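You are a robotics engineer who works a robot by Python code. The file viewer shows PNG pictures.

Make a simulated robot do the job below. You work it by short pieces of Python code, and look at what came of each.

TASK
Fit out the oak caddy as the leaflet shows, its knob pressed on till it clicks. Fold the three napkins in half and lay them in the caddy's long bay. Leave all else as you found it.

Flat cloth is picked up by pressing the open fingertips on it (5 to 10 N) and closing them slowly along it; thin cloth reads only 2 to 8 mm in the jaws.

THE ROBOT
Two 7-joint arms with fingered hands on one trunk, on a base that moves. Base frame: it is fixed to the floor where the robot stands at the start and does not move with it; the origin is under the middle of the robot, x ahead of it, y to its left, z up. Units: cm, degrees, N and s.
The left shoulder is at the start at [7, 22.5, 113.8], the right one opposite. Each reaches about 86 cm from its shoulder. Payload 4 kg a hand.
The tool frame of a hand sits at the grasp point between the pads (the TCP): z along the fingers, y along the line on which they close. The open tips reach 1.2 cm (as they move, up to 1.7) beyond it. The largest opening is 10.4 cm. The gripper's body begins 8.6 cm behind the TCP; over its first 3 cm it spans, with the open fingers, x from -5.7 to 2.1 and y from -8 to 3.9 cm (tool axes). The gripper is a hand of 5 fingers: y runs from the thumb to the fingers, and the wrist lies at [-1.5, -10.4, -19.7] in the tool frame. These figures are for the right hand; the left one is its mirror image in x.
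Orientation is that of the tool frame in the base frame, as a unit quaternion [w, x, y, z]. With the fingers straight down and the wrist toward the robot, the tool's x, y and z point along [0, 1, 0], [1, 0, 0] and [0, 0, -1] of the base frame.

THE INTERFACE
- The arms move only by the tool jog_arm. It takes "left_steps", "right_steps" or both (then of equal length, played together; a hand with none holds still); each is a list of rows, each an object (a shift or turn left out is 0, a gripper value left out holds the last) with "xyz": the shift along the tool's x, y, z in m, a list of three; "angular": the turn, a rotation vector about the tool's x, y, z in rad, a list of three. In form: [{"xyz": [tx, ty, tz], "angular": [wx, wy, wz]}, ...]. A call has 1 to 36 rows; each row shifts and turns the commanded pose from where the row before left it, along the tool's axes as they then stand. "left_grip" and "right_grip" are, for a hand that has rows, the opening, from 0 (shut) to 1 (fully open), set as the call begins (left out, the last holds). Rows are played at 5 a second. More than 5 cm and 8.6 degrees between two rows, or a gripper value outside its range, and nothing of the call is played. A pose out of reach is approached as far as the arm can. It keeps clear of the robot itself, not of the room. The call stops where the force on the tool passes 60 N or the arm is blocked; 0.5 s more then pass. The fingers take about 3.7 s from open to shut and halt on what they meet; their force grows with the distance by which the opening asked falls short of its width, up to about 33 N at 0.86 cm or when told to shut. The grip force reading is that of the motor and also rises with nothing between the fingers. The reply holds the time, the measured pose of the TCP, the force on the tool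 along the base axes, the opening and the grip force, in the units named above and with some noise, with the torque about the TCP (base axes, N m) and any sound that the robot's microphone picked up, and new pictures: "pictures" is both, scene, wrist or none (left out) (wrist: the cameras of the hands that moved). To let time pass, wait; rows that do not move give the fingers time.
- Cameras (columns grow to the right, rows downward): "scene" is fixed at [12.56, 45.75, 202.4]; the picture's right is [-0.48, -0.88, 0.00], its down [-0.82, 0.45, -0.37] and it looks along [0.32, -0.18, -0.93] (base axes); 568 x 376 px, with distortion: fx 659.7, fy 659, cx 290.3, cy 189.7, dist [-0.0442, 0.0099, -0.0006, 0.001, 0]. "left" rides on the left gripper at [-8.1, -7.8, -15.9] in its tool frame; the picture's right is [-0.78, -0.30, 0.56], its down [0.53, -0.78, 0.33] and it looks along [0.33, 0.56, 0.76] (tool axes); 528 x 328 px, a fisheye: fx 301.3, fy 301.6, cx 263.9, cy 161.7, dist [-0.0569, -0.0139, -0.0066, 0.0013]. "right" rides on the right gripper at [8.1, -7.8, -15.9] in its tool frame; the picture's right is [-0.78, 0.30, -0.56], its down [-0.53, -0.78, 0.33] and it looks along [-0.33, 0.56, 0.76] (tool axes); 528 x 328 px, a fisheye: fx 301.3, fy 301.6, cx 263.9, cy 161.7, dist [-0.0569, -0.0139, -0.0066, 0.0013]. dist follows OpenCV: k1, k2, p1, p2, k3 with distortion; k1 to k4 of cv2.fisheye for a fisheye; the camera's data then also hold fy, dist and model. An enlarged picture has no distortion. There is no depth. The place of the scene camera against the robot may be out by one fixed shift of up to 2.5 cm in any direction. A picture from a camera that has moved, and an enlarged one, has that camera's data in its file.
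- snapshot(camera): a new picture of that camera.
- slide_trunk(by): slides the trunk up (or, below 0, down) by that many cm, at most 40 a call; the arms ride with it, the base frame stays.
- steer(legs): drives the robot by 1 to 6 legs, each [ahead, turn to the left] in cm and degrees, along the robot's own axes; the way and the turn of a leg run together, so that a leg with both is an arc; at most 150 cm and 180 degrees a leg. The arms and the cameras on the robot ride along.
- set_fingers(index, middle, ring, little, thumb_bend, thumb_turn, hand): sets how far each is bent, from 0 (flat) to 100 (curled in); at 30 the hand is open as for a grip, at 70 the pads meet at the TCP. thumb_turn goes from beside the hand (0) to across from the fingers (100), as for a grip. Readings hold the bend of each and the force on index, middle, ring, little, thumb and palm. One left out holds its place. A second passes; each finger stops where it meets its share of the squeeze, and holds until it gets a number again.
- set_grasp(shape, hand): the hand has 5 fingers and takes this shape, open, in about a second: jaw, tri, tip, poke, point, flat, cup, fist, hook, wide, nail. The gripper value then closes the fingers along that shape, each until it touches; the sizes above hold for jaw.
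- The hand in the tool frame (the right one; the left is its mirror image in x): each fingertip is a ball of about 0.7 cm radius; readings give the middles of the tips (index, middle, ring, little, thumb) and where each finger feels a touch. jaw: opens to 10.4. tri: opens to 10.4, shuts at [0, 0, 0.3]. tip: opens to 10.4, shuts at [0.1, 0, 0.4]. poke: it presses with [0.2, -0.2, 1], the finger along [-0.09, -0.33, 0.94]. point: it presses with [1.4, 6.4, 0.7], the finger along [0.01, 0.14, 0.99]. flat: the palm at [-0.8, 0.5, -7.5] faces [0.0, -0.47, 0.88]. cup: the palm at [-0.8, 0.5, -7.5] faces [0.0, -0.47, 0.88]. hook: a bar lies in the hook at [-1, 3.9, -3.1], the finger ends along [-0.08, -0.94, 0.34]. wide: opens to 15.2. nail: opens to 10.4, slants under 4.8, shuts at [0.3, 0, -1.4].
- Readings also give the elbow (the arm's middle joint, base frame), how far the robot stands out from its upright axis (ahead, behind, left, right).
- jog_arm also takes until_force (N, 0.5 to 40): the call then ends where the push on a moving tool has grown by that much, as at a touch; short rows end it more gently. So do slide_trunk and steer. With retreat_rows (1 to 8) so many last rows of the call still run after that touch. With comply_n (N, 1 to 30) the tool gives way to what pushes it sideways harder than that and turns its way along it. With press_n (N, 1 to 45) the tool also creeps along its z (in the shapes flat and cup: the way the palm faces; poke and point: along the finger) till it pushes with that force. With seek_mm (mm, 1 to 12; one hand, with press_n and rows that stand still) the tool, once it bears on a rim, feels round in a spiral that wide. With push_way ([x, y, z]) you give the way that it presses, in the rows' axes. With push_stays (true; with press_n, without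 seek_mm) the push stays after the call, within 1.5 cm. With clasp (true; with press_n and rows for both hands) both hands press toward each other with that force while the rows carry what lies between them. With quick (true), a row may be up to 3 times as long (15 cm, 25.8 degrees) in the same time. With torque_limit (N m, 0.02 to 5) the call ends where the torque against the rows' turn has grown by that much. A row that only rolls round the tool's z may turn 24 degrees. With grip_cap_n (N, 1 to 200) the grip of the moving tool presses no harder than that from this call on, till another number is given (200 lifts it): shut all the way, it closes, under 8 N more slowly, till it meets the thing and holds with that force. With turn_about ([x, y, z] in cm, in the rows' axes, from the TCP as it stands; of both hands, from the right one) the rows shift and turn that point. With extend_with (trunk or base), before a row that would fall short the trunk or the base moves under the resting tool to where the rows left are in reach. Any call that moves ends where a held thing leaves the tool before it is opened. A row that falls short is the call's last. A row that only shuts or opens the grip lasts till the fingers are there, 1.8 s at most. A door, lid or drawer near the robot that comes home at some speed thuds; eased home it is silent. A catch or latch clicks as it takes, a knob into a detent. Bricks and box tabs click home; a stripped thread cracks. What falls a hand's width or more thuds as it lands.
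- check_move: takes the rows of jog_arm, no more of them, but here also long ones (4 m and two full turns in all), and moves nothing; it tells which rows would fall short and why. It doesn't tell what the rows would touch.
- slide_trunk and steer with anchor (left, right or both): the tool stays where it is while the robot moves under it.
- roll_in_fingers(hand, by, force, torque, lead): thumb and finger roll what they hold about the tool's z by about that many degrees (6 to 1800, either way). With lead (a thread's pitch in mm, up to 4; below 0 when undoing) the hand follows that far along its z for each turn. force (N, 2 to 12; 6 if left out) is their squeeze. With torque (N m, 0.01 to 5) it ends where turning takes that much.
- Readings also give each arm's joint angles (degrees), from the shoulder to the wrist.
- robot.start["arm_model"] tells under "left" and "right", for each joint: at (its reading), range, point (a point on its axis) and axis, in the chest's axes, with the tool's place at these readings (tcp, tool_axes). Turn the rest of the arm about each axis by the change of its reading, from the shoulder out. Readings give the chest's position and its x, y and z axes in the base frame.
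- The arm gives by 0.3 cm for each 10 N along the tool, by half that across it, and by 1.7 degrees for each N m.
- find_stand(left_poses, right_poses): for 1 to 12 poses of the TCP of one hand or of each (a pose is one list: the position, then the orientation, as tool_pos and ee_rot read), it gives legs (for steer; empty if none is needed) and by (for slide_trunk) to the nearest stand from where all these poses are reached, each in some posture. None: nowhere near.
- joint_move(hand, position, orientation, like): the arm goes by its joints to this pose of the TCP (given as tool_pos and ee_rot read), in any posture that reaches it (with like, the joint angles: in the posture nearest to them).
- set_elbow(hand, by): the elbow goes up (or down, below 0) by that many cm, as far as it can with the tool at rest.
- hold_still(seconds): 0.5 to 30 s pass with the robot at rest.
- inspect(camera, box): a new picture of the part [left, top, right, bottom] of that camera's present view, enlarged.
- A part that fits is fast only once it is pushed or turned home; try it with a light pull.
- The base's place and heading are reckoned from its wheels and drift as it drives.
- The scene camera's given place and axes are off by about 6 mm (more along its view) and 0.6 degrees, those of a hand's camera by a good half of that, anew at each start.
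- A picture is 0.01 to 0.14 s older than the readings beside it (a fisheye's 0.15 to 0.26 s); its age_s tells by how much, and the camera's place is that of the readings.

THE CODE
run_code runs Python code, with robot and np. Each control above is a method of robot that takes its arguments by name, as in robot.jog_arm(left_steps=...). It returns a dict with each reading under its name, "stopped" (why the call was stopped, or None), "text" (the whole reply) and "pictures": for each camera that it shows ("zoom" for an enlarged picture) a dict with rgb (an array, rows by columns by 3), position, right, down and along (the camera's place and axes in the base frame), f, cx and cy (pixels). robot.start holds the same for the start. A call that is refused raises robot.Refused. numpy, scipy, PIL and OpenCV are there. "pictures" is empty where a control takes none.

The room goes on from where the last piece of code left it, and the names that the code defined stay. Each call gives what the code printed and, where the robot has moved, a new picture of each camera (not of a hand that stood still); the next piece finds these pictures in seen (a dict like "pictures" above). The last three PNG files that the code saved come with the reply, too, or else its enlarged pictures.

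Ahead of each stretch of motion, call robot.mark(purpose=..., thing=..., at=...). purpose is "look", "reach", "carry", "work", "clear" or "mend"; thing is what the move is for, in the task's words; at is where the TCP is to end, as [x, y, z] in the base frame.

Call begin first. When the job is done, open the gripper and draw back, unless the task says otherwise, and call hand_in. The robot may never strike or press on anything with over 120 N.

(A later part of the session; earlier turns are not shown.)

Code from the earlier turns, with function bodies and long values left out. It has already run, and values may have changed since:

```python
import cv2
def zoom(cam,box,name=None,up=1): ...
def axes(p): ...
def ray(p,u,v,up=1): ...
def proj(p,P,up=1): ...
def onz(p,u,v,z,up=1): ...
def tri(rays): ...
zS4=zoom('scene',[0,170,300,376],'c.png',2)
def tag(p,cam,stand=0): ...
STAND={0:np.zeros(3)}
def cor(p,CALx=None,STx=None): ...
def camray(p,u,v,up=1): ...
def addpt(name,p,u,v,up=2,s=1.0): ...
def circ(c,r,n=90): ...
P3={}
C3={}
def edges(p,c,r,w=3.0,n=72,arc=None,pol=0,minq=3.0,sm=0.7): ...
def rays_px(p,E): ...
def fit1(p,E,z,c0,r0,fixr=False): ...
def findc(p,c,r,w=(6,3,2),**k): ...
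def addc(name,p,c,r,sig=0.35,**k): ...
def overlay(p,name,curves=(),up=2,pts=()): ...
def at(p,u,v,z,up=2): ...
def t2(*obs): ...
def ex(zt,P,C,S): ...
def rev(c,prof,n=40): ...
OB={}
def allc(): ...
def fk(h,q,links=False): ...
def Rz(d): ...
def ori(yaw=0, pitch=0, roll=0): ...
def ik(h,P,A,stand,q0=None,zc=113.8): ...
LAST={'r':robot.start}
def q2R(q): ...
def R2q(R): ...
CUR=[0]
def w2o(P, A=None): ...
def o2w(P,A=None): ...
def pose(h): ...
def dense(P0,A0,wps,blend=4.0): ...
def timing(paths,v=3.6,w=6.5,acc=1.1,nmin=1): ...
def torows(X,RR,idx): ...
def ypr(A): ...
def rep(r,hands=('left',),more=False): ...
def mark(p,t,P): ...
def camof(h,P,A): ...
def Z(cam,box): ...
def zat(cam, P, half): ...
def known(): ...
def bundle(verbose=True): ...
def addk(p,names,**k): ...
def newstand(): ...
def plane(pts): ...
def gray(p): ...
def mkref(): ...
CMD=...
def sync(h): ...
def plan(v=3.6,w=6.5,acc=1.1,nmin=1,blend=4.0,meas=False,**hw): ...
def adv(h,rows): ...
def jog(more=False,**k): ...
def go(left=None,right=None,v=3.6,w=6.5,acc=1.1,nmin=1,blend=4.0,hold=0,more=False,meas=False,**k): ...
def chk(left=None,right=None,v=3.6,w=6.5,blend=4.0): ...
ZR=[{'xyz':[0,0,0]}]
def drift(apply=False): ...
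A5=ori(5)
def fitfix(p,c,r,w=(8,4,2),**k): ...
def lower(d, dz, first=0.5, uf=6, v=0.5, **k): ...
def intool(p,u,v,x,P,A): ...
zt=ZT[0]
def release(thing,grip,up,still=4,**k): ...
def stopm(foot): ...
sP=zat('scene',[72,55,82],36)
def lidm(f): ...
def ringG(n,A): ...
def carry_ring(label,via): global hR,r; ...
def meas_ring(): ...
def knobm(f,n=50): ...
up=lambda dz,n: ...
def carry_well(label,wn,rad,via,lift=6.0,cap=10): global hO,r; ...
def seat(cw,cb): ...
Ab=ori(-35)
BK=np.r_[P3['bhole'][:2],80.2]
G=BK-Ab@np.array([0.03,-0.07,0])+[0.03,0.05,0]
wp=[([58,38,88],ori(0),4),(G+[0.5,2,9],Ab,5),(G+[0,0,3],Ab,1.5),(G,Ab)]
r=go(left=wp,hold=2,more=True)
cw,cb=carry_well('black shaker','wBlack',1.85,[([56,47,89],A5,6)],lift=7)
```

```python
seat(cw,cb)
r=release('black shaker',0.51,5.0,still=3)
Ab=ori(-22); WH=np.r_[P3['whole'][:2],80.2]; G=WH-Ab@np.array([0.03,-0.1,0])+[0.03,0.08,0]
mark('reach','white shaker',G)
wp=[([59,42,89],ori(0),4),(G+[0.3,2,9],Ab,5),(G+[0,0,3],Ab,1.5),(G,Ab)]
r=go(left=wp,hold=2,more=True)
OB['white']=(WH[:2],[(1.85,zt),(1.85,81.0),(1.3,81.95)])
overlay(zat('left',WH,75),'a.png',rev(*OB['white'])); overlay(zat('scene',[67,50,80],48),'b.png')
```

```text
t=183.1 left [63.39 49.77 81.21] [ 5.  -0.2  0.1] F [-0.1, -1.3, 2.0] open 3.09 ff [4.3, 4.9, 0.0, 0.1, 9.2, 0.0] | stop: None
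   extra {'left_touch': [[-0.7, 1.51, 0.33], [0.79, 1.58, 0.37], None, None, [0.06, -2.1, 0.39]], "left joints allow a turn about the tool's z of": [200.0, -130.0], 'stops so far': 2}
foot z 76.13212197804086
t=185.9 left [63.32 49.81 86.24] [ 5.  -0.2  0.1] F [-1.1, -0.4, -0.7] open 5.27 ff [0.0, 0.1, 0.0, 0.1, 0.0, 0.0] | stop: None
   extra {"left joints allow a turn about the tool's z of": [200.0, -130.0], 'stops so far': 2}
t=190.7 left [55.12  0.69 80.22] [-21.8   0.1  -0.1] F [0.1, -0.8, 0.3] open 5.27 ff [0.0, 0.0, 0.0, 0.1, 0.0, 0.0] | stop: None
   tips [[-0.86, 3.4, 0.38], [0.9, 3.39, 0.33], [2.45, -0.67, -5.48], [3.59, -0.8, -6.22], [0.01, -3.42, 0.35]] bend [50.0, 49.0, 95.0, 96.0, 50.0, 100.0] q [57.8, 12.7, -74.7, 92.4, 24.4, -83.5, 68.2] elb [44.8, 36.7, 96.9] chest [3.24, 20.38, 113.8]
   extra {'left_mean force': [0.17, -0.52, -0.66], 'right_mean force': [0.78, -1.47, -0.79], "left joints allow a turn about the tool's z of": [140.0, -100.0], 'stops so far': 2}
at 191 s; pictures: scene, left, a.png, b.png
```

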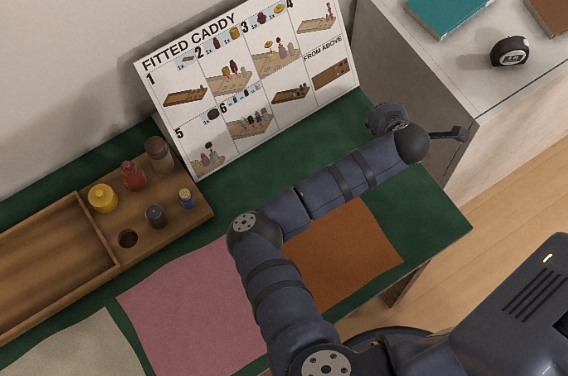

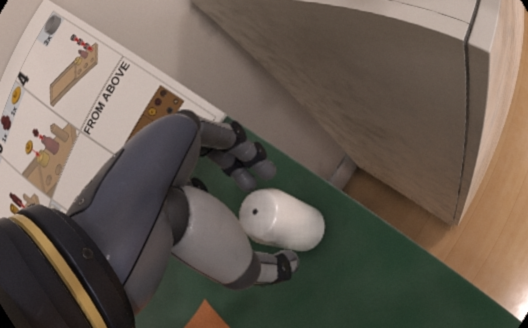

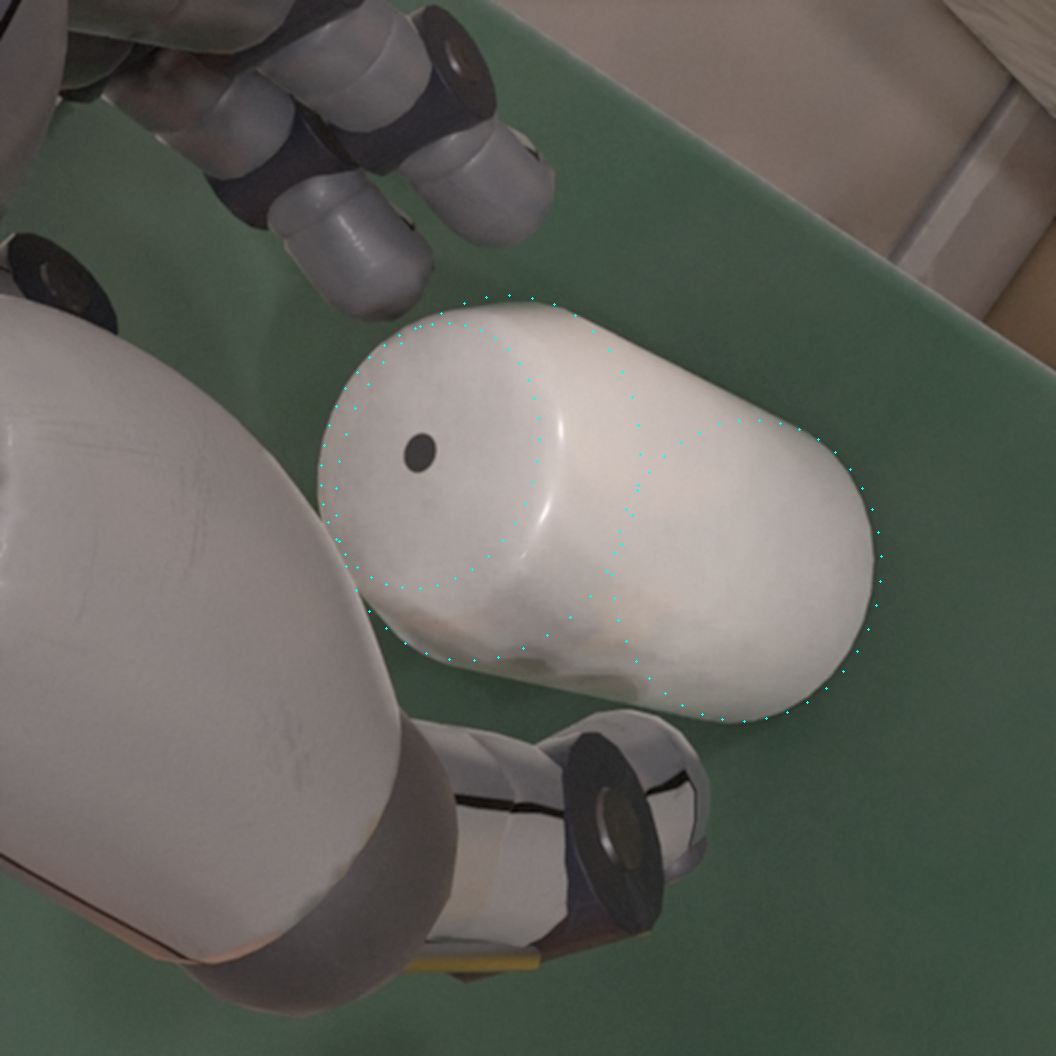

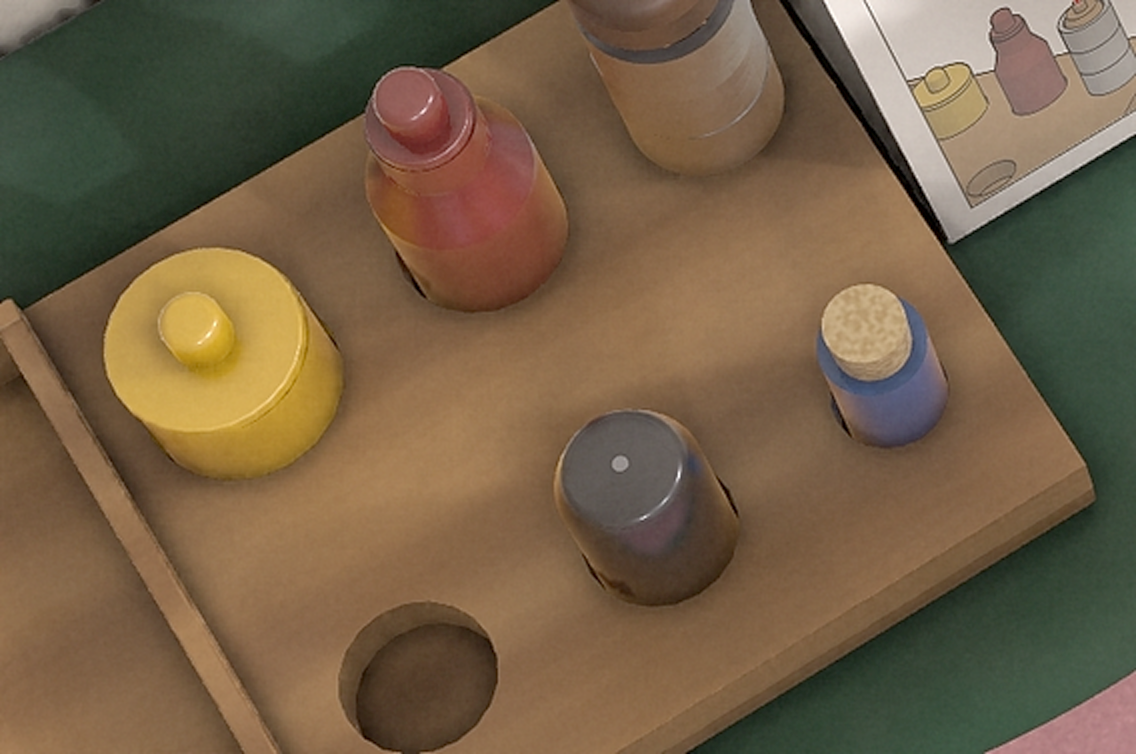

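```python
cw,cb=carry_well('white shaker','wWhite',1.85,[([55.5,54,89.5],A5,5)],lift=7)
```

```text
t=192.4 left [55.1   0.68 80.21] [-21.8   0.    0. ] F [-0.1, -0.7, -0.1] open 3.06 ff [5.1, 3.8, 0.0, 0.0, 9.4, 0.0] | stop: None
   tips [[-0.92, 2.17, 0.51], [0.83, 2.1, 0.46], [2.51, -0.64, -5.93], [3.6, -0.69, -6.58], [-0.02, -2.46, 0.33]] bend [59.0, 59.0, 98.0, 99.0, 56.0, 100.0] q [57.8, 12.7, -74.7, 92.4, 24.4, -83.5, 68.2] elb [44.8, 36.7, 96.9] chest [3.24, 20.38, 113.8]
   extra {'left_mean force': [0.11, -0.69, 0.2], 'left_touch': [[-0.82, 1.63, 0.45], [0.76, 1.6, 0.35], None, None, [0.09, -1.95, 0.27]], 'right_mean force': [0.77, -1.48, -0.82], "left joints allow a turn about the tool's z of": [140.0, -100.0], 'stops so far': 2}
t=197.6 left [62.45 56.74 83.81] [5.1 0.1 0.2] F [2.2, 0.2, 0.3] open 3.03 ff [4.9, 4.8, 0.0, 0.1, 9.4, 0.1] | stop: None
   tips [[-0.92, 2.17, 0.51], [0.8, 2.07, 0.4], [2.53, -0.39, -6.57], [3.72, -0.53, -7.13], [0.08, -2.5, 0.33]] bend [59.0, 59.0, 100.0, 100.0, 58.0, 100.0] q [38.5, 93.6, -59.1, 107.9, 53.6, -43.8, 56.7] elb [26.9, 71.2, 114.5] chest [3.25, 20.42, 113.56]
   extra {'left_mean force': [1.5, -0.24, -0.21], 'left_touch': [[-0.82, 1.59, 0.43], [0.57, 1.58, 0.34], None, None, [0.07, -1.97, 0.27]], 'right_mean force': [-0.95, -0.23, -0.56], "left joints allow a turn about the tool's z of": [20.0, -140.0], 'stops so far': 2}
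W [62.46 56.75 77.9 ] well [62.47 56.77 77.9 ] foot [62.28 56.74 78.74] TCP [62.45 56.74 83.81] in tool [-0.   -0.17  5.07]
at 198 s; pictures: scene, left, a.png, b.png
```

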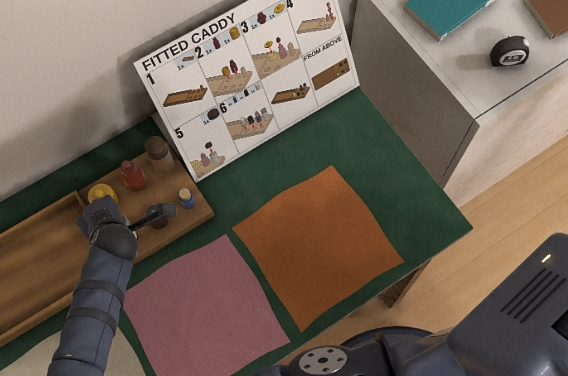

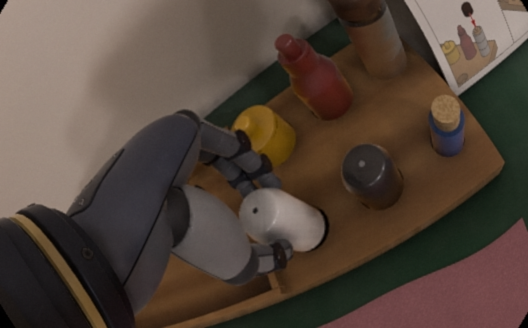

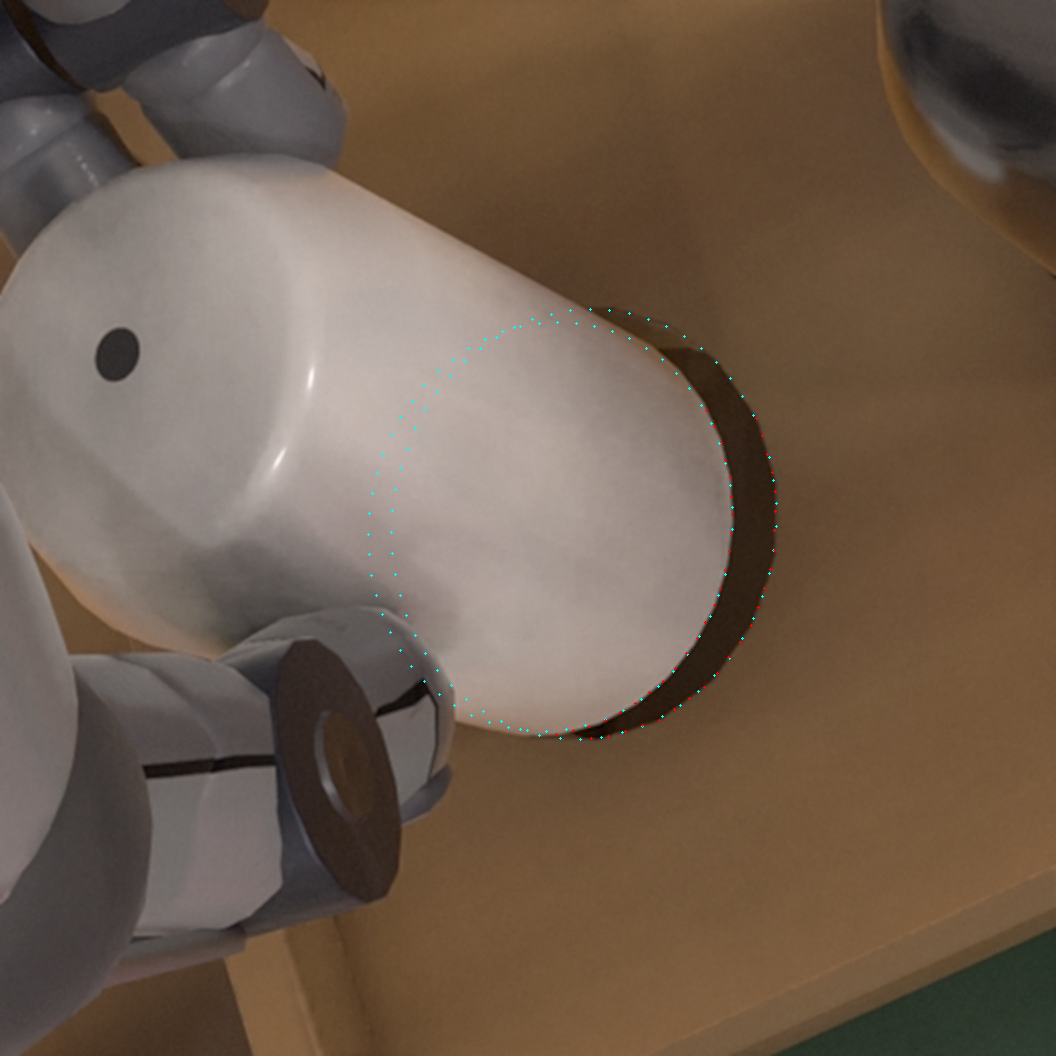

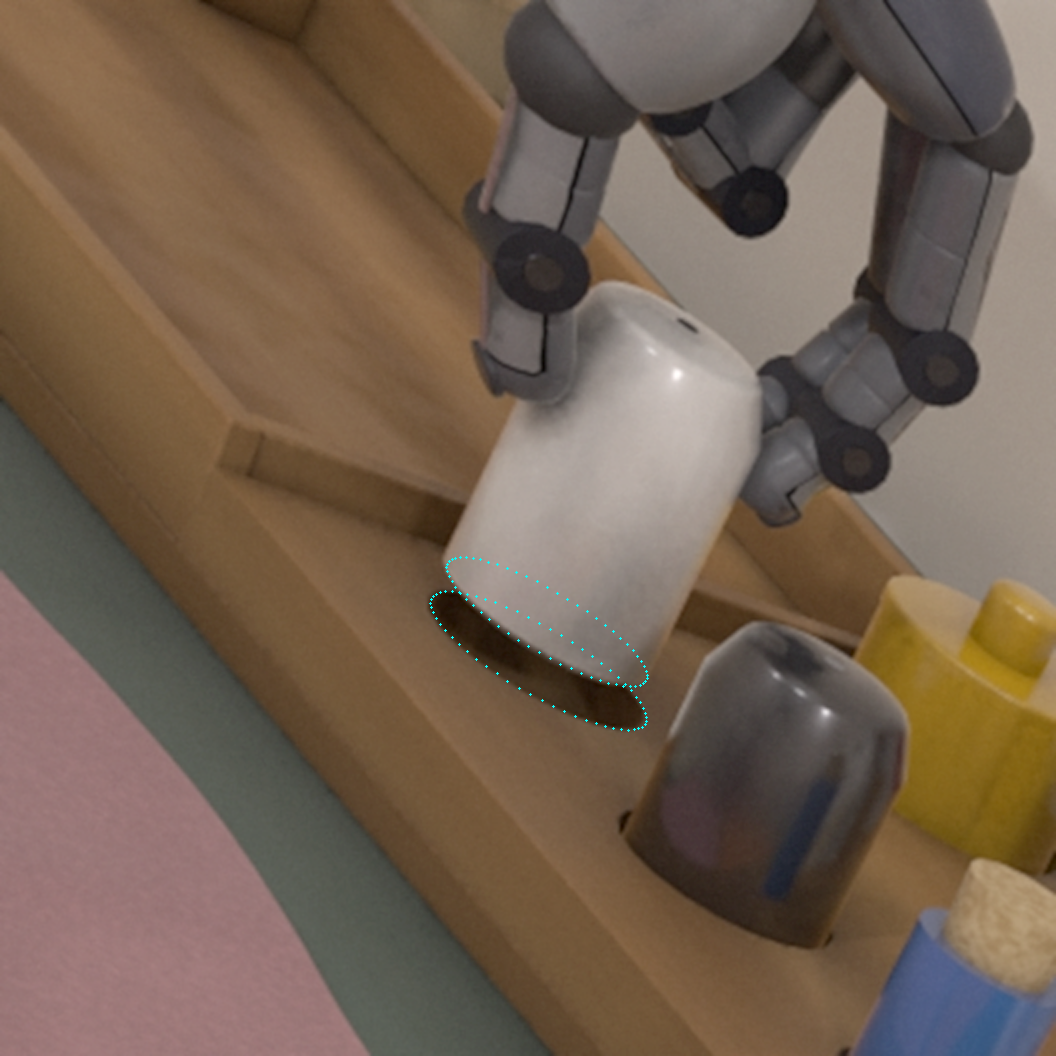

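```python
seat(cw,cb)
r=release('white shaker',0.5,6.0,still=3)
rb=Z('right',[60,0,150,70]); overlay(rb,'a.png')
sN=Z('scene',[100,150,420,376]); overlay(sN,'b.png')
```

```text
t=199.5 left [62.63 56.77 81.26] [5.1 0.1 0.2] F [-1.2, -1.6, -0.1] open 3.03 ff [5.5, 4.0, 0.1, 0.0, 9.6, 0.0] | stop: None
   extra {'left_touch': [[-0.83, 1.6, 0.41], [0.73, 1.58, 0.37], None, None, [0.08, -1.99, 0.24]], "left joints allow a turn about the tool's z of": [20.0, -140.0], 'stops so far': 2}
foot z 76.19212197804087
t=202.3 left [62.6  56.75 87.25] [ 5.1 -0.1 -0.1] F [1.2, 0.2, 1.6] open 5.2 ff [0.1, 0.1, 0.0, 0.0, 0.0, 0.0] | stop: None
   extra {"left joints allow a turn about the tool's z of": [190.0, -140.0], 'stops so far': 2}
at 202 s; pictures: scene, left, a.png, b.png
```

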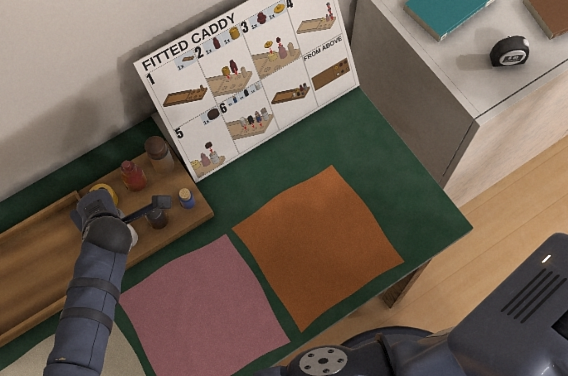

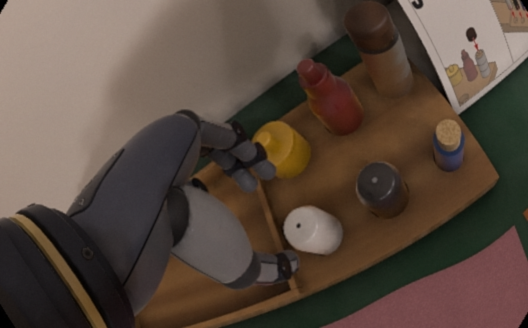

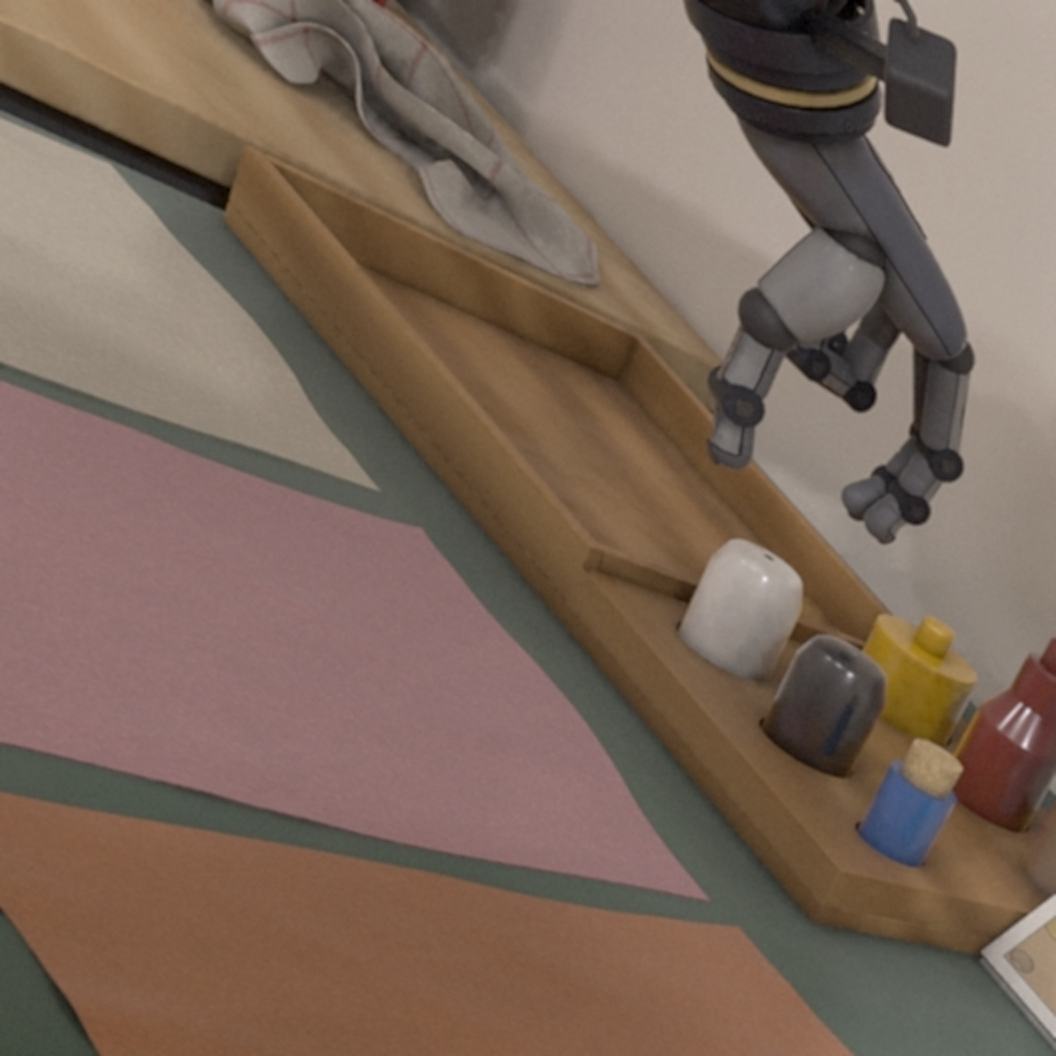

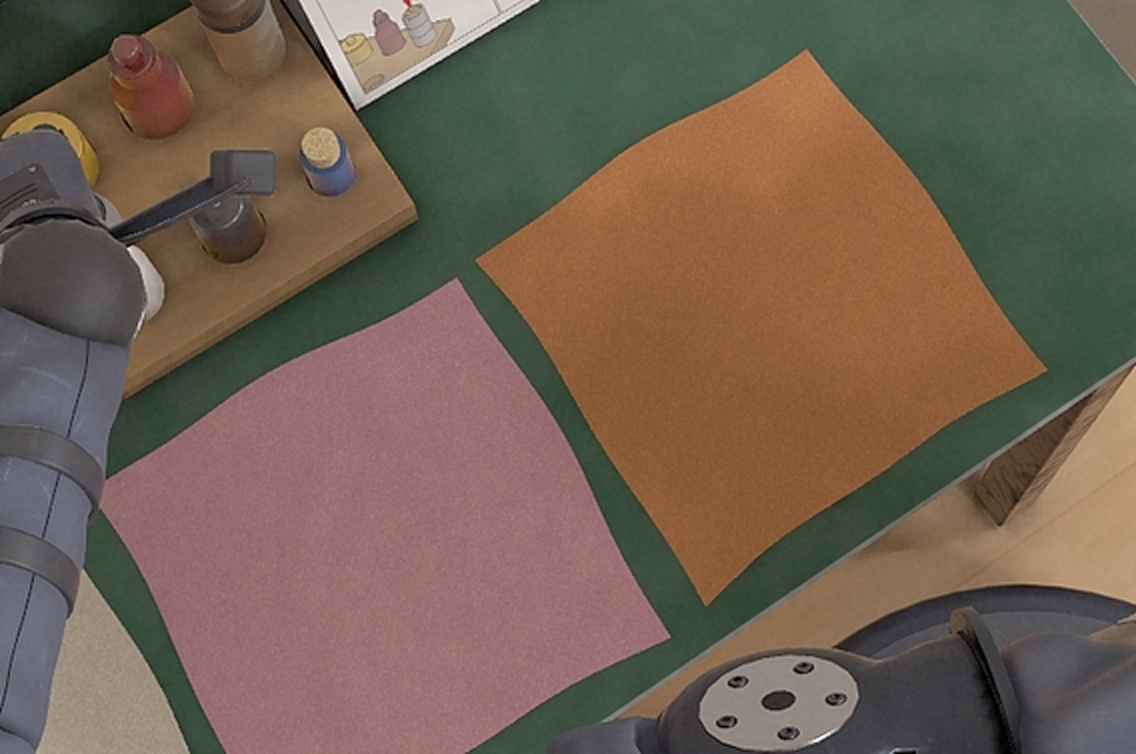

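```python
print('NL bottom',at(rb,226,218,zt)); 
X=at(rb,226,218,zt)
for z in (78.6,78.9,79.2): print(z,'NL top',at(rb,249,146,z),'NR top',at(rb,588,552,z),at(zS4,446,342,z),'FL in top',at(rb,637,338,z))
print(t2((rb,588,552),(zS4,446,342)))
print('floor FL',at(rb,618,378,76.1), 'floor FR',at(sP,214,512,76.1),at(sP,214,512,75.9),'top FR inner',at(sP,189,455,78.9), 'near inner',at(zS4,433,343,78.9))
for n,(u,v) in {'orFR':(808,49),'orNR':(1047,370),'orNL':(706,605),'orFL':(476,260),'pkFR':(457,278),'pkNR':(670,637)}.items(): print(n,at(sN,u,v,zt+0.1),P3[n])
for n in('pkFL','pkNL','bgFR','bgNR','bgFL','bgNL'): print(n,P3[n])
# outlines
def outline(p,col,z):
    im=p['rgb'].astype(float); ch=im/ (im.sum(2,keepdims=True)+1); u,v=col; c=ch[v//2-3:v//2+3,u//2-3:u//2+3].mean((0,1))
    m=(np.linalg.norm(cv2.GaussianBlur(ch,(0,0),1)-c,axis=2)<0.055).astype(np.uint8); n,lab=cv2.connectedComponents(m); m=(lab==lab[v//2,u//2]).astype(np.uint8)
    cs=max(cv2.findContours(m,cv2.RETR_EXTERNAL,cv2.CHAIN_APPROX_NONE)[0],key=len)[::12,0]
    return np.array([at(p,a,b,z,1) for a,b in cs])
o=outline(sN,(760,330),zt+0.1); print(o[:,:2].round(1).tolist())
```

```text
NL bottom [55.21 91.56 75.14]
78.6 NL top [55.5  92.15 78.6 ] NR top [57.68 60.2  78.6 ] [58.21 60.35 78.6 ] FL in top [73.81 93.02 78.6 ]
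78.9 NL top [55.1  91.12 78.9 ] NR top [57.27 59.45 78.9 ] [58.1  60.32 78.9 ] FL in top [73.26 91.98 78.9 ]
79.2 NL top [54.71 90.08 79.2 ] NR top [56.85 58.7  79.2 ] [57.99 60.29 79.2 ] FL in top [72.7  90.93 79.2 ]
(array([58.03, 60.43, 78.54]), [0.21, 0.21])
floor FL [73.56 92.8  76.1 ] floor FR [75.77 62.66 76.1 ] [75.87 62.69 75.9 ] top FR inner [75.71 62.3  78.9 ] near inner [58.39 60.95 78.9 ]
orFR [57.6  12.71 75.24] [57.62 12.78 75.27]
orNR [32.49 10.78 75.24] [32.51 10.67 75.21]
orNL [30.23 35.53 75.24] [30.16 35.5  75.27]
orFL [55.27 37.6  75.24] [55.29 37.63 75.22]
pkFR [54.8  39.14 75.24] [54.81 39.12 75.25]
pkNR [29.64 38.23 75.24] [29.65 38.16 75.23]
pkFL [53.6  64.02 75.28]
pkNL [28.36 63.03 75.24]
bgFR [52.98 66.46 75.24]
bgNR [27.86 64.56 75.24]
bgFL [51.34 91.34 75.24]
bgNL [25.8  89.11 75.24]
[[57.4, 13.1], [57.2, 15.0], [56.9, 16.9], [57.0, 18.6], [57.0, 20.3], [57.0, 22.0], [57.1, 23.7], [57.0, 25.4], [56.8, 27.3], [56.4, 29.2], [55.9, 31.1], [55.7, 32.9], [55.4, 34.7], [55.2, 36.5], [54.1, 37.2], [52.2, 36.8], [50.2, 36.5], [48.4, 36.3], [46.7, 36.3], [45.0, 36.2], [43.4, 36.3], [41.6, 36.2], [40.0, 36.1], [38.2, 35.9], [36.5, 35.7], [34.8, 35.6], [33.1, 35.5], [31.5, 35.4], [30.5, 34.8], [31.1, 33.2], [31.3, 31.5], [31.7, 29.7], [31.8, 28.0], [31.9, 26.3], [32.1, 24.6], [32.1, 22.9], [32.3, 21.1], [32.6, 19.3], [32.7, 17.6], [32.9, 15.8], [32.8, 14.2], [32.7, 12.5], [32.9, 11.0], [34.7, 11.3], [36.5, 11.4], [38.3, 11.4], [40.0, 11.5], [41.8, 11.4], [43.5, 11.4], [45.3, 11.4], [47.2, 11.5], [49.2, 11.8], [51.2, 12.1], [53.3, 12.4], [55.3, 12.8]]
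at 202 s; pictures: none, as the robot has not moved
```

```python
NAP={}
for k in('or','pk','bg'):
    C=np.array([P3[k+c] for c in('FR','FL','NL','NR')]); ax=(C[0]+C[1]-C[2]-C[3]); ay=(C[1]+C[2]-C[0]-C[3])
    yaw=0.5*(np.degrees(np.arctan2(ax[1],ax[0]))+np.degrees(np.arctan2(-ay[0],ay[1]))); NAP[k]=(C.mean(0),yaw); print(k,C.mean(0),yaw,np.linalg.norm(ax)/2,np.linalg.norm(ay)/2)
BAY=np.array([65.85,76.85,76.1]); BY=4.9
D=9.4; RHO=10
def pair(c,yaw,pitch=0,d=None,rho=None,toe=0):
    d=D if d is None else d; rho=RHO if rho is None else rho
    ey=Rz(yaw)@np.array([0,1,0.]); c=np.array(c,float)
    return (c+d*ey,ori(yaw-toe,pitch,-rho)),(c-d*ey,ori(yaw+toe,pitch,rho))
L,R_=pair([40,50,76],0); print(L[1]@np.array([1.5,-10.4,-19.7]),R_[1]@np.array([-1.5,-10.4,-19.7]))
def ev(name,c,yaw,pitch,st,zc=113.8):
    L,R_=pair(c,yaw,pitch); out=[]
    for h,(P,A) in(('left',L),('right',R_)):
        q,e,Lk=ik(h,P,A,st,q0=[40,35,-60,110,25,-85,60],zc=zc); out.append(f"{h[0]} e={e:.1f} q={q.round(0)} wr={Lk[5].round(0)}")
    print(name,st,*out)
for xy in((2,54),):
    for hd in(10,20,30): ev('bg',np.r_[NAP['bg'][0][:2],76.5],4.6,2,xy+(hd,))
    for hd in(0,10,20): ev('pk',np.r_[NAP['pk'][0][:2],76.5],2.6,2,xy+(hd,))
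    for hd in(-30,-20,-10,0): ev('or',np.r_[NAP['or'][0][:2],76.5],5.3,2,xy+(hd,))
    for hd in(0,10,20): ev('bay',BAY+[3.7,0.3,1.6],BY,-10,xy+(hd,))
```

```text
or [43.89 24.15 75.24] 5.108649747343751 25.207028183004415 24.946666746245146
pk [41.61 51.08 75.25] 2.544887112411608 25.21614700941792 24.915505360273556
bg [39.5  77.87 75.24] 4.468888637228938 25.412189447354898 24.78288898789928
[-10.4    4.9   19.14] [-10.4   -4.9   19.14]
bg (2, 54, 10) l e=0.0 q=[ 20.  75. -53. 127.  27. -43.  66.] wr=[ 31.  32. -19.] r e=0.0 q=[ 26.   7. -69. 113.  -9. -97.  77.] wr=[ 29.   4. -19.]
bg (2, 54, 20) l e=0.0 q=[ 29.  60. -55. 121.  35. -51.  49.] wr=[ 36.  26. -19.] r e=0.0 q=[  19.   13.  -61.  120.  -13. -100.   77.] wr=[ 29.  -1. -19.]
bg (2, 54, 30) l e=0.0 q=[ 37.  46. -61. 114.  39. -55.  40.] wr=[ 41.  20. -19.] r e=0.0 q=[   9.   16.  -50.  126.  -19. -101.   75.] wr=[ 28.  -6. -19.]
pk (2, 54, 0) l e=0.0 q=[ 18.  32. -58. 131.  -0. -87.  71.] wr=[ 28.  11. -19.] r e=0.0 q=[ 23.  49. -60. 133.  11. -74.  73.] wr=[ 29. -18. -19.]
pk (2, 54, 10) l e=0.0 q=[ 29.  26. -69. 124.   5. -85.  71.] wr=[ 29.   6. -19.] r e=0.0 q=[ 11.  60. -52. 139.   6. -72.  82.] wr=[ 26. -23. -19.]
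pk (2, 54, 20) l e=0.0 q=[ 37.  18. -76. 118.   9. -82.  70.] wr=[ 30.   1. -19.] r e=0.0 q=[  2.  74. -51. 144.  -1. -69. 100.] wr=[ 21. -27. -19.]
or (2, 54, -30) l e=0.0 q=[  16.    4.  -49.  111.  -24. -104.   79.] wr=[ 34.   0. -19.] r e=0.0 q=[ 43.  39. -55.  92.  61. -52.   7.] wr=[ 50. -23. -19.]
or (2, 54, -20) l e=0.0 q=[  30.    3.  -65.  104.  -11. -104.   89.] wr=[ 33.  -6. -19.] r e=0.0 q=[ 35.  54. -51. 101.  61. -47.  14.] wr=[ 46. -31. -19.]
or (2, 54, -10) l e=0.0 q=[  38.   -3.  -75.   96.   -4. -100.   92.] wr=[ 32. -11. -19.] r e=0.0 q=[  8.  61. -22. 108.  60. -47.  14.] wr=[ 40. -39. -19.]
or (2, 54, 0) l e=0.0 q=[ 44. -11. -84.  88.   3. -95.  95.] wr=[ 30. -17. -19.] r e=0.0 q=[-19.  46.  17. 113.  58. -59.   2.] wr=[ 32. -45. -19.]
bay (2, 54, 0) l e=0.0 q=[ 54.  40. -50.  64.  59. -62.  23.] wr=[ 59.  37. -15.] r e=0.5 q=[ 74. -23. -88.  11.  70. -49.  38.] wr=[ 61.   8. -15.]
bay (2, 54, 10) l e=0.0 q=[ 62.  23. -56.  48.  59. -60.  16.] wr=[ 65.  26. -15.] r e=0.0 q=[ 68.   1. -72.  44.  47. -61.  54.] wr=[ 62.  -3. -15.]
bay (2, 54, 20) l e=0.0 q=[ 71.  -0. -57.  18.  63. -54.   0.] wr=[ 68.  14. -15.] r e=0.0 q=[ 61.  18. -63.  62.  40. -68.  60.] wr=[ 61. -13. -15.]
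at 202 s; pictures: none, as the robot has not moved
```

```python
for hd in(5,12): ev('or',np.r_[NAP['or'][0][:2],76.5],5.1,2,(3.1,20.4,hd))
for xy in((-0.5,64),):
    for hd in(2,8):
        ev('bg',np.r_[NAP['bg'][0][:2],76.5],4.6,2,xy+(hd,))
        ev('pk',np.r_[NAP['pk'][0][:2],76.5],2.6,2,xy+(hd,))
        ev('bay',BAY+[3.7,0.3,1.6],BY,-10,xy+(hd,))
        ev('bay',BAY+[3.7,0.3,1.6],BY,-10,xy+(hd,),108)
print(r['right_joint angles'],r['left_joint angles'])
```

```text
or (3.1, 20.4, 5) l e=0.0 q=[ 25.  42. -62. 130.   8. -80.  75.] wr=[ 30.  14. -19.] r e=0.0 q=[ 26.  41. -62. 130.   8. -80.  75.] wr=[ 30. -14. -19.]
or (3.1, 20.4, 12) l e=0.0 q=[ 31.  35. -67. 126.  10. -79.  71.] wr=[ 31.  11. -19.] r e=0.0 q=[ 18.  48. -56. 135.   6. -80.  79.] wr=[ 28. -18. -19.]
bg (-0.5, 64, 2) l e=0.0 q=[ 16.  66. -52. 134.  15. -60.  77.] wr=[ 29.  26. -19.] r e=0.0 q=[ 29.  18. -68. 119.   1. -90.  73.] wr=[ 30.  -2. -19.]
pk (-0.5, 64, 2) l e=0.0 q=[ 31.  15. -70. 116.  -0. -92.  77.] wr=[ 30.  -0. -19.] r e=0.0 q=[ 18.  70. -52. 130.  21. -53.  72.] wr=[ 31. -29. -19.]
bay (-0.5, 64, 2) l e=0.0 q=[ 60.  27. -59.  58.  54. -61.  33.] wr=[ 63.  25. -15.] r e=0.0 q=[ 69.  -1. -70.  36.  53. -57.  39.] wr=[ 64.  -4. -15.]
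bay (-0.5, 64, 2) l e=0.0 q=[ 66.  30. -62.  63.  58. -66.  36.] wr=[ 63.  25. -10.] r e=0.0 q=[ 74.   2. -71.  43.  56. -63.  42.] wr=[ 64.  -4. -10.]
bg (-0.5, 64, 8) l e=0.0 q=[ 23.  58. -55. 130.  18. -63.  69.] wr=[ 31.  23. -19.] r e=0.0 q=[ 23.  22. -62. 124.  -2. -91.  73.] wr=[ 30.  -5. -19.]
pk (-0.5, 64, 8) l e=0.0 q=[ 36.  10. -75. 111.   3. -90.  78.] wr=[ 30.  -3. -19.] r e=0.0 q=[ 14.  80. -53. 133.  14. -49.  85.] wr=[ 27. -32. -19.]
bay (-0.5, 64, 8) l e=0.0 q=[ 64.  16. -61.  47.  55. -59.  28.] wr=[ 65.  18. -15.] r e=0.0 q=[ 65.  11. -67.  50.  49. -61.  45.] wr=[ 63. -11. -15.]
bay (-0.5, 64, 8) l e=0.0 q=[ 66.  17. -55.  53.  52. -68.  29.] wr=[ 65.  18. -10.] r e=0.0 q=[ 71.  13. -69.  55.  53. -66.  48.] wr=[ 63. -11. -10.]
[86.7, 113.9, -85.2, 123.2, 150.7, -50.4, -68.3] [40.1, 95.6, -55.5, 109.0, 59.5, -47.2, 52.4]
at 202 s; pictures: none, as the robot has not moved
```

```python
def rel2w(P,A,st): return Rz(st[2])@np.array(P)+np.r_[st[:2],0],Rz(st[2])@A
def stand_w():
    x,y,h=LAST['r']['robot x, y, heading']; P=o2w([x,y,0]); return np.array([P[0],P[1],h+np.degrees(STAND[CUR[0]][2])])
st=stand_w(); print(st)
c,yaw=NAP['or']; L,R_=pair(np.r_[c[:2],88],yaw,2)
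tgt=np.r_[st[:2],5.1]
back=lambda P,A:(Rz(st[2]-tgt[2])@(P-np.r_[st[:2],0])+np.r_[st[:2],0],Rz(st[2]-tgt[2])@A)
L0,R0=back(*L),back(*R_); print(L0[0],R0[0])
sync('right'); sync('left')
wl=[([56,50,91],ori(0),4),L0]; wr=[([38,-10,97],ori(5,12,5),6),R0]
chk(left=wl,right=wr)
```

```text
[  3.05  20.44 -16.91]
[45.04 17.56 88.  ] [39.57 -0.42 88.  ]
16 rows: ['right hand would fall short: row 9, 10, 11, 12, 13, 14, 16 (row 9: joint 4 at its end (1 is at the shoulder); short by 2.2 cm and 5.0 degrees; another posture of the arm reaches the last pose; with extend_with the robot looks for a place from which the rows are in reach)', 'left fingertips at the last pose, as now bent (base frame): [[48.3, 15.5, 87.9], [48.8, 17.2, 87.6], [45.5, 20.9, 92.9], [45.8, 22.1, 93.4], [42.0, 18.4, 87.6]]']
at 202 s; pictures: scene
```

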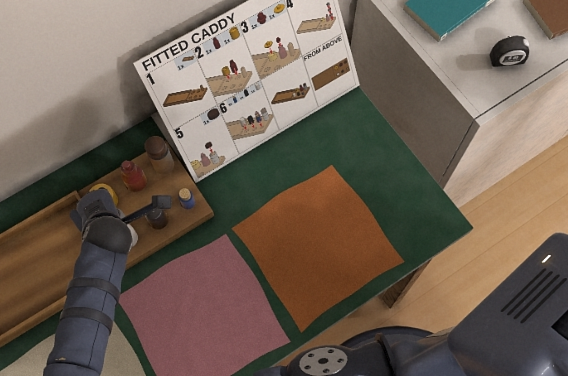

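```python
for via in ([rel2w([47,-16,97],ori(15,8,3),st)+(6,)],[rel2w([50,-18,95],ori(15,5,3),st)+(8,)],[rel2w([45,-14,99],ori(15,8),st)+(6,),rel2w([48,-8,90],ori(0,0,5),st)+(3,)]):
    chk(left=wl,right=via+[R0])
    chk(right=via+[R0])
```

```text
16 rows: ['every row is in reach', 'left fingertips at the last pose, as now bent (base frame): [[48.3, 15.5, 87.9], [48.8, 17.2, 87.6], [45.5, 20.9, 92.9], [45.8, 22.1, 93.4], [42.0, 18.4, 87.6]]']
14 rows: ['every row is in reach']
16 rows: ['every row is in reach', 'left fingertips at the last pose, as now bent (base frame): [[48.3, 15.5, 87.9], [48.8, 17.2, 87.6], [45.5, 20.9, 92.9], [45.8, 22.1, 93.4], [42.0, 18.4, 87.6]]']
15 rows: ['every row is in reach']
16 rows: ['every row is in reach', 'left fingertips at the last pose, as now bent (base frame): [[48.3, 15.5, 87.9], [48.8, 17.2, 87.6], [45.6, 20.9, 93.0], [45.8, 22.1, 93.4], [42.0, 18.4, 87.6]]']
16 rows: ['every row is in reach']
at 202 s; pictures: scene
```

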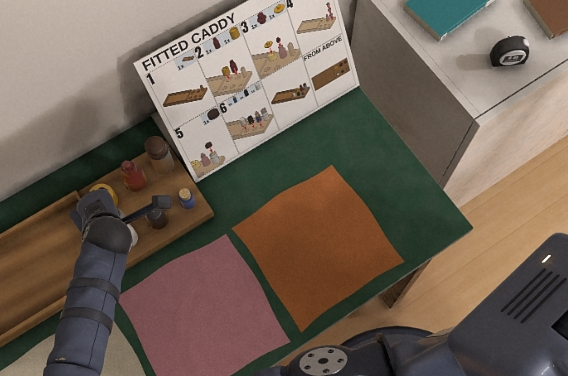

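```python
mark('reach','orange napkin',L[0]-[0,0,11.5])
r=rep(robot.set_grasp(shape='tri',hand='right'),('right',))
r=go(left=wl,right=[rel2w([47,-16,97],ori(15,8,3),st)+(6,),R0],left_grip=0.45,right_grip=0.45,more=True,grip_cap_n=200)
assert not r['stopped']
r=rep(robot.steer(legs=[[0,float(5.1-st[2])]]),('left','right')); sync('left'); sync('right'); print(r['robot x, y, heading'])
```

```text
t=203.2 right [ 27.32 -22.68 102.93] [38.  29.8 -0.1] F [-1.0, -0.3, -0.6] open 10.2 ff [0.1, 0.0, 0.0, 0.0, 0.0, 0.0] | stop: None
   extra {'stops so far': 2}
t=206.9 left [45.09 17.54 87.97] [-17.4   1.9  -9.6] F [-1.0, -1.4, 0.1] open 4.69 ff [0.0, 0.0, 0.0, 0.1, 0.1, 0.1] | stop: None
   tips [[-0.95, 3.08, 0.33], [0.91, 3.02, 0.4], [2.45, -0.75, -5.47], [3.58, -0.81, -6.04], [-0.03, -3.11, 0.29]] bend [52.0, 52.0, 95.0, 96.0, 52.0, 100.0] q [49.1, 43.5, -64.7, 140.6, 28.8, -94.6, 82.0] elb [41.6, 54.49, 97.8] chest [3.25, 20.4, 113.66]
t=206.9 right [39.52 -0.4  88.  ] [-16.5   1.9   9.9] F [0.5, 0.5, 1.3] open 4.56 ff [0.0, 0.0, 0.0, 0.0, 0.0, 0.0] | stop: None
   tips [[0.89, 2.98, 0.34], [-0.84, 3.11, 0.35], [-2.52, -0.72, -5.48], [-3.62, -0.85, -6.23], [-0.03, -3.09, 0.34]] bend [52.0, 52.0, 95.0, 96.0, 54.0, 100.0] q [53.4, 44.1, -69.2, 140.4, 30.1, -93.1, 85.1] elb [16.4, -29.9, 99.3] chest [3.25, 20.4, 113.66]
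   extra {"left joints allow a turn about the tool's z of": [260.0, -70.0], "right joints allow a turn about the tool's z of": [70.0, -260.0], 'stops so far': 2}
t=208.6 left [43.12 33.45 87.93] [ 4.4  1.9 -9.6] F [0.9, -1.6, 1.0] open 4.69 ff [0.0, 0.1, 0.0, 0.1, 0.0, 0.1] | stop: None
t=208.6 right [44.69 14.64 87.99] [5.4 1.9 9.9] F [-0.3, 1.1, -0.6] open 4.56 ff [0.1, 0.0, 0.0, 0.1, 0.0, 0.0] | stop: None
   extra {'stops so far': 2}
[3.31, 20.61, 4.6]
at 209 s; pictures: scene, right, left
```

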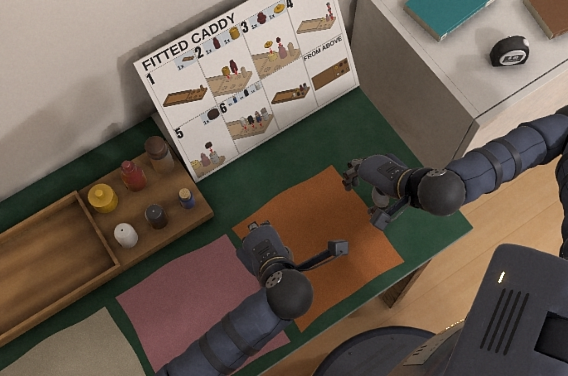

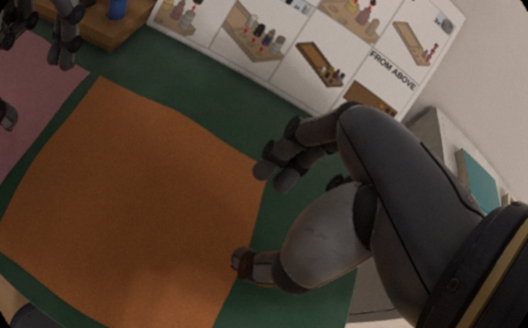

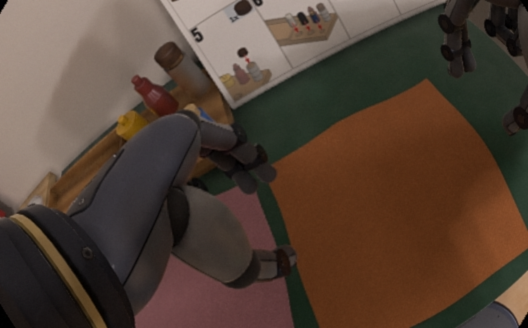

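```python
k=newstand(); RHO=7; D=9.3
cO=np.array([44.1,23.9,0]); yO=5.3
L,R_=pair(cO+[0,0,78.3],yO,1.5)
L2,R2=pair(cO+[0,0,76.3],yO,1.5)
chk(left=[L,L2],right=[R_,R2])
r=go(left=[L],right=[R_],v=2.5,hold=2,more=True)
la=Z('left',[180,20,528,328]); ra=Z('right',[0,20,348,328])
overlay(la,'a.png',known()); overlay(ra,'b.png',known())
```

```text
7 rows: ['every row is in reach', 'left fingertips at the last pose, as now bent (base frame): [[46.7, 32.4, 76.1], [46.6, 34.2, 75.9], [42.5, 36.1, 81.5], [42.3, 37.2, 81.9], [40.5, 32.7, 76.0]]']
t=210.6 left [43.27 33.14 78.3 ] [ 5.3  1.6 -7.3] F [1.5, -2.2, 1.2] open 4.69 ff [0.1, 0.0, 0.0, 0.0, 0.0, 0.1] | stop: None
   tips [[-0.95, 3.08, 0.33], [0.91, 3.02, 0.4], [2.45, -0.75, -5.47], [3.58, -0.81, -6.04], [-0.03, -3.11, 0.29]] bend [52.0, 52.0, 95.0, 96.0, 52.0, 100.0] q [40.0, 42.7, -73.9, 131.8, 13.1, -85.3, 83.0] elb [23.6, 65.6, 94.4] chest [3.28, 20.4, 113.64]
t=210.6 right [44.94 14.63 78.3 ] [5.5 1.5 7.2] F [-0.7, -0.7, 1.3] open 4.56 ff [0.1, 0.0, 0.0, 0.0, 0.1, 0.0] | stop: None
   tips [[0.89, 2.98, 0.34], [-0.84, 3.11, 0.35], [-2.52, -0.72, -5.48], [-3.62, -0.85, -6.23], [-0.03, -3.09, 0.34]] bend [52.0, 52.0, 95.0, 96.0, 54.0, 100.0] q [44.4, 43.6, -78.2, 131.5, 14.7, -83.4, 85.0] elb [31.6, -21.3, 95.9] chest [3.28, 20.4, 113.64]
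   extra {'left_mean force': [1.17, -1.99, 1.56], 'right_mean force': [-0.47, -0.7, 1.14], "left joints allow a turn about the tool's z of": [260.0, -80.0], "right joints allow a turn about the tool's z of": [80.0, -70.0], 'stops so far': 2}
at 211 s; pictures: scene, right, left, a.png, b.png
```

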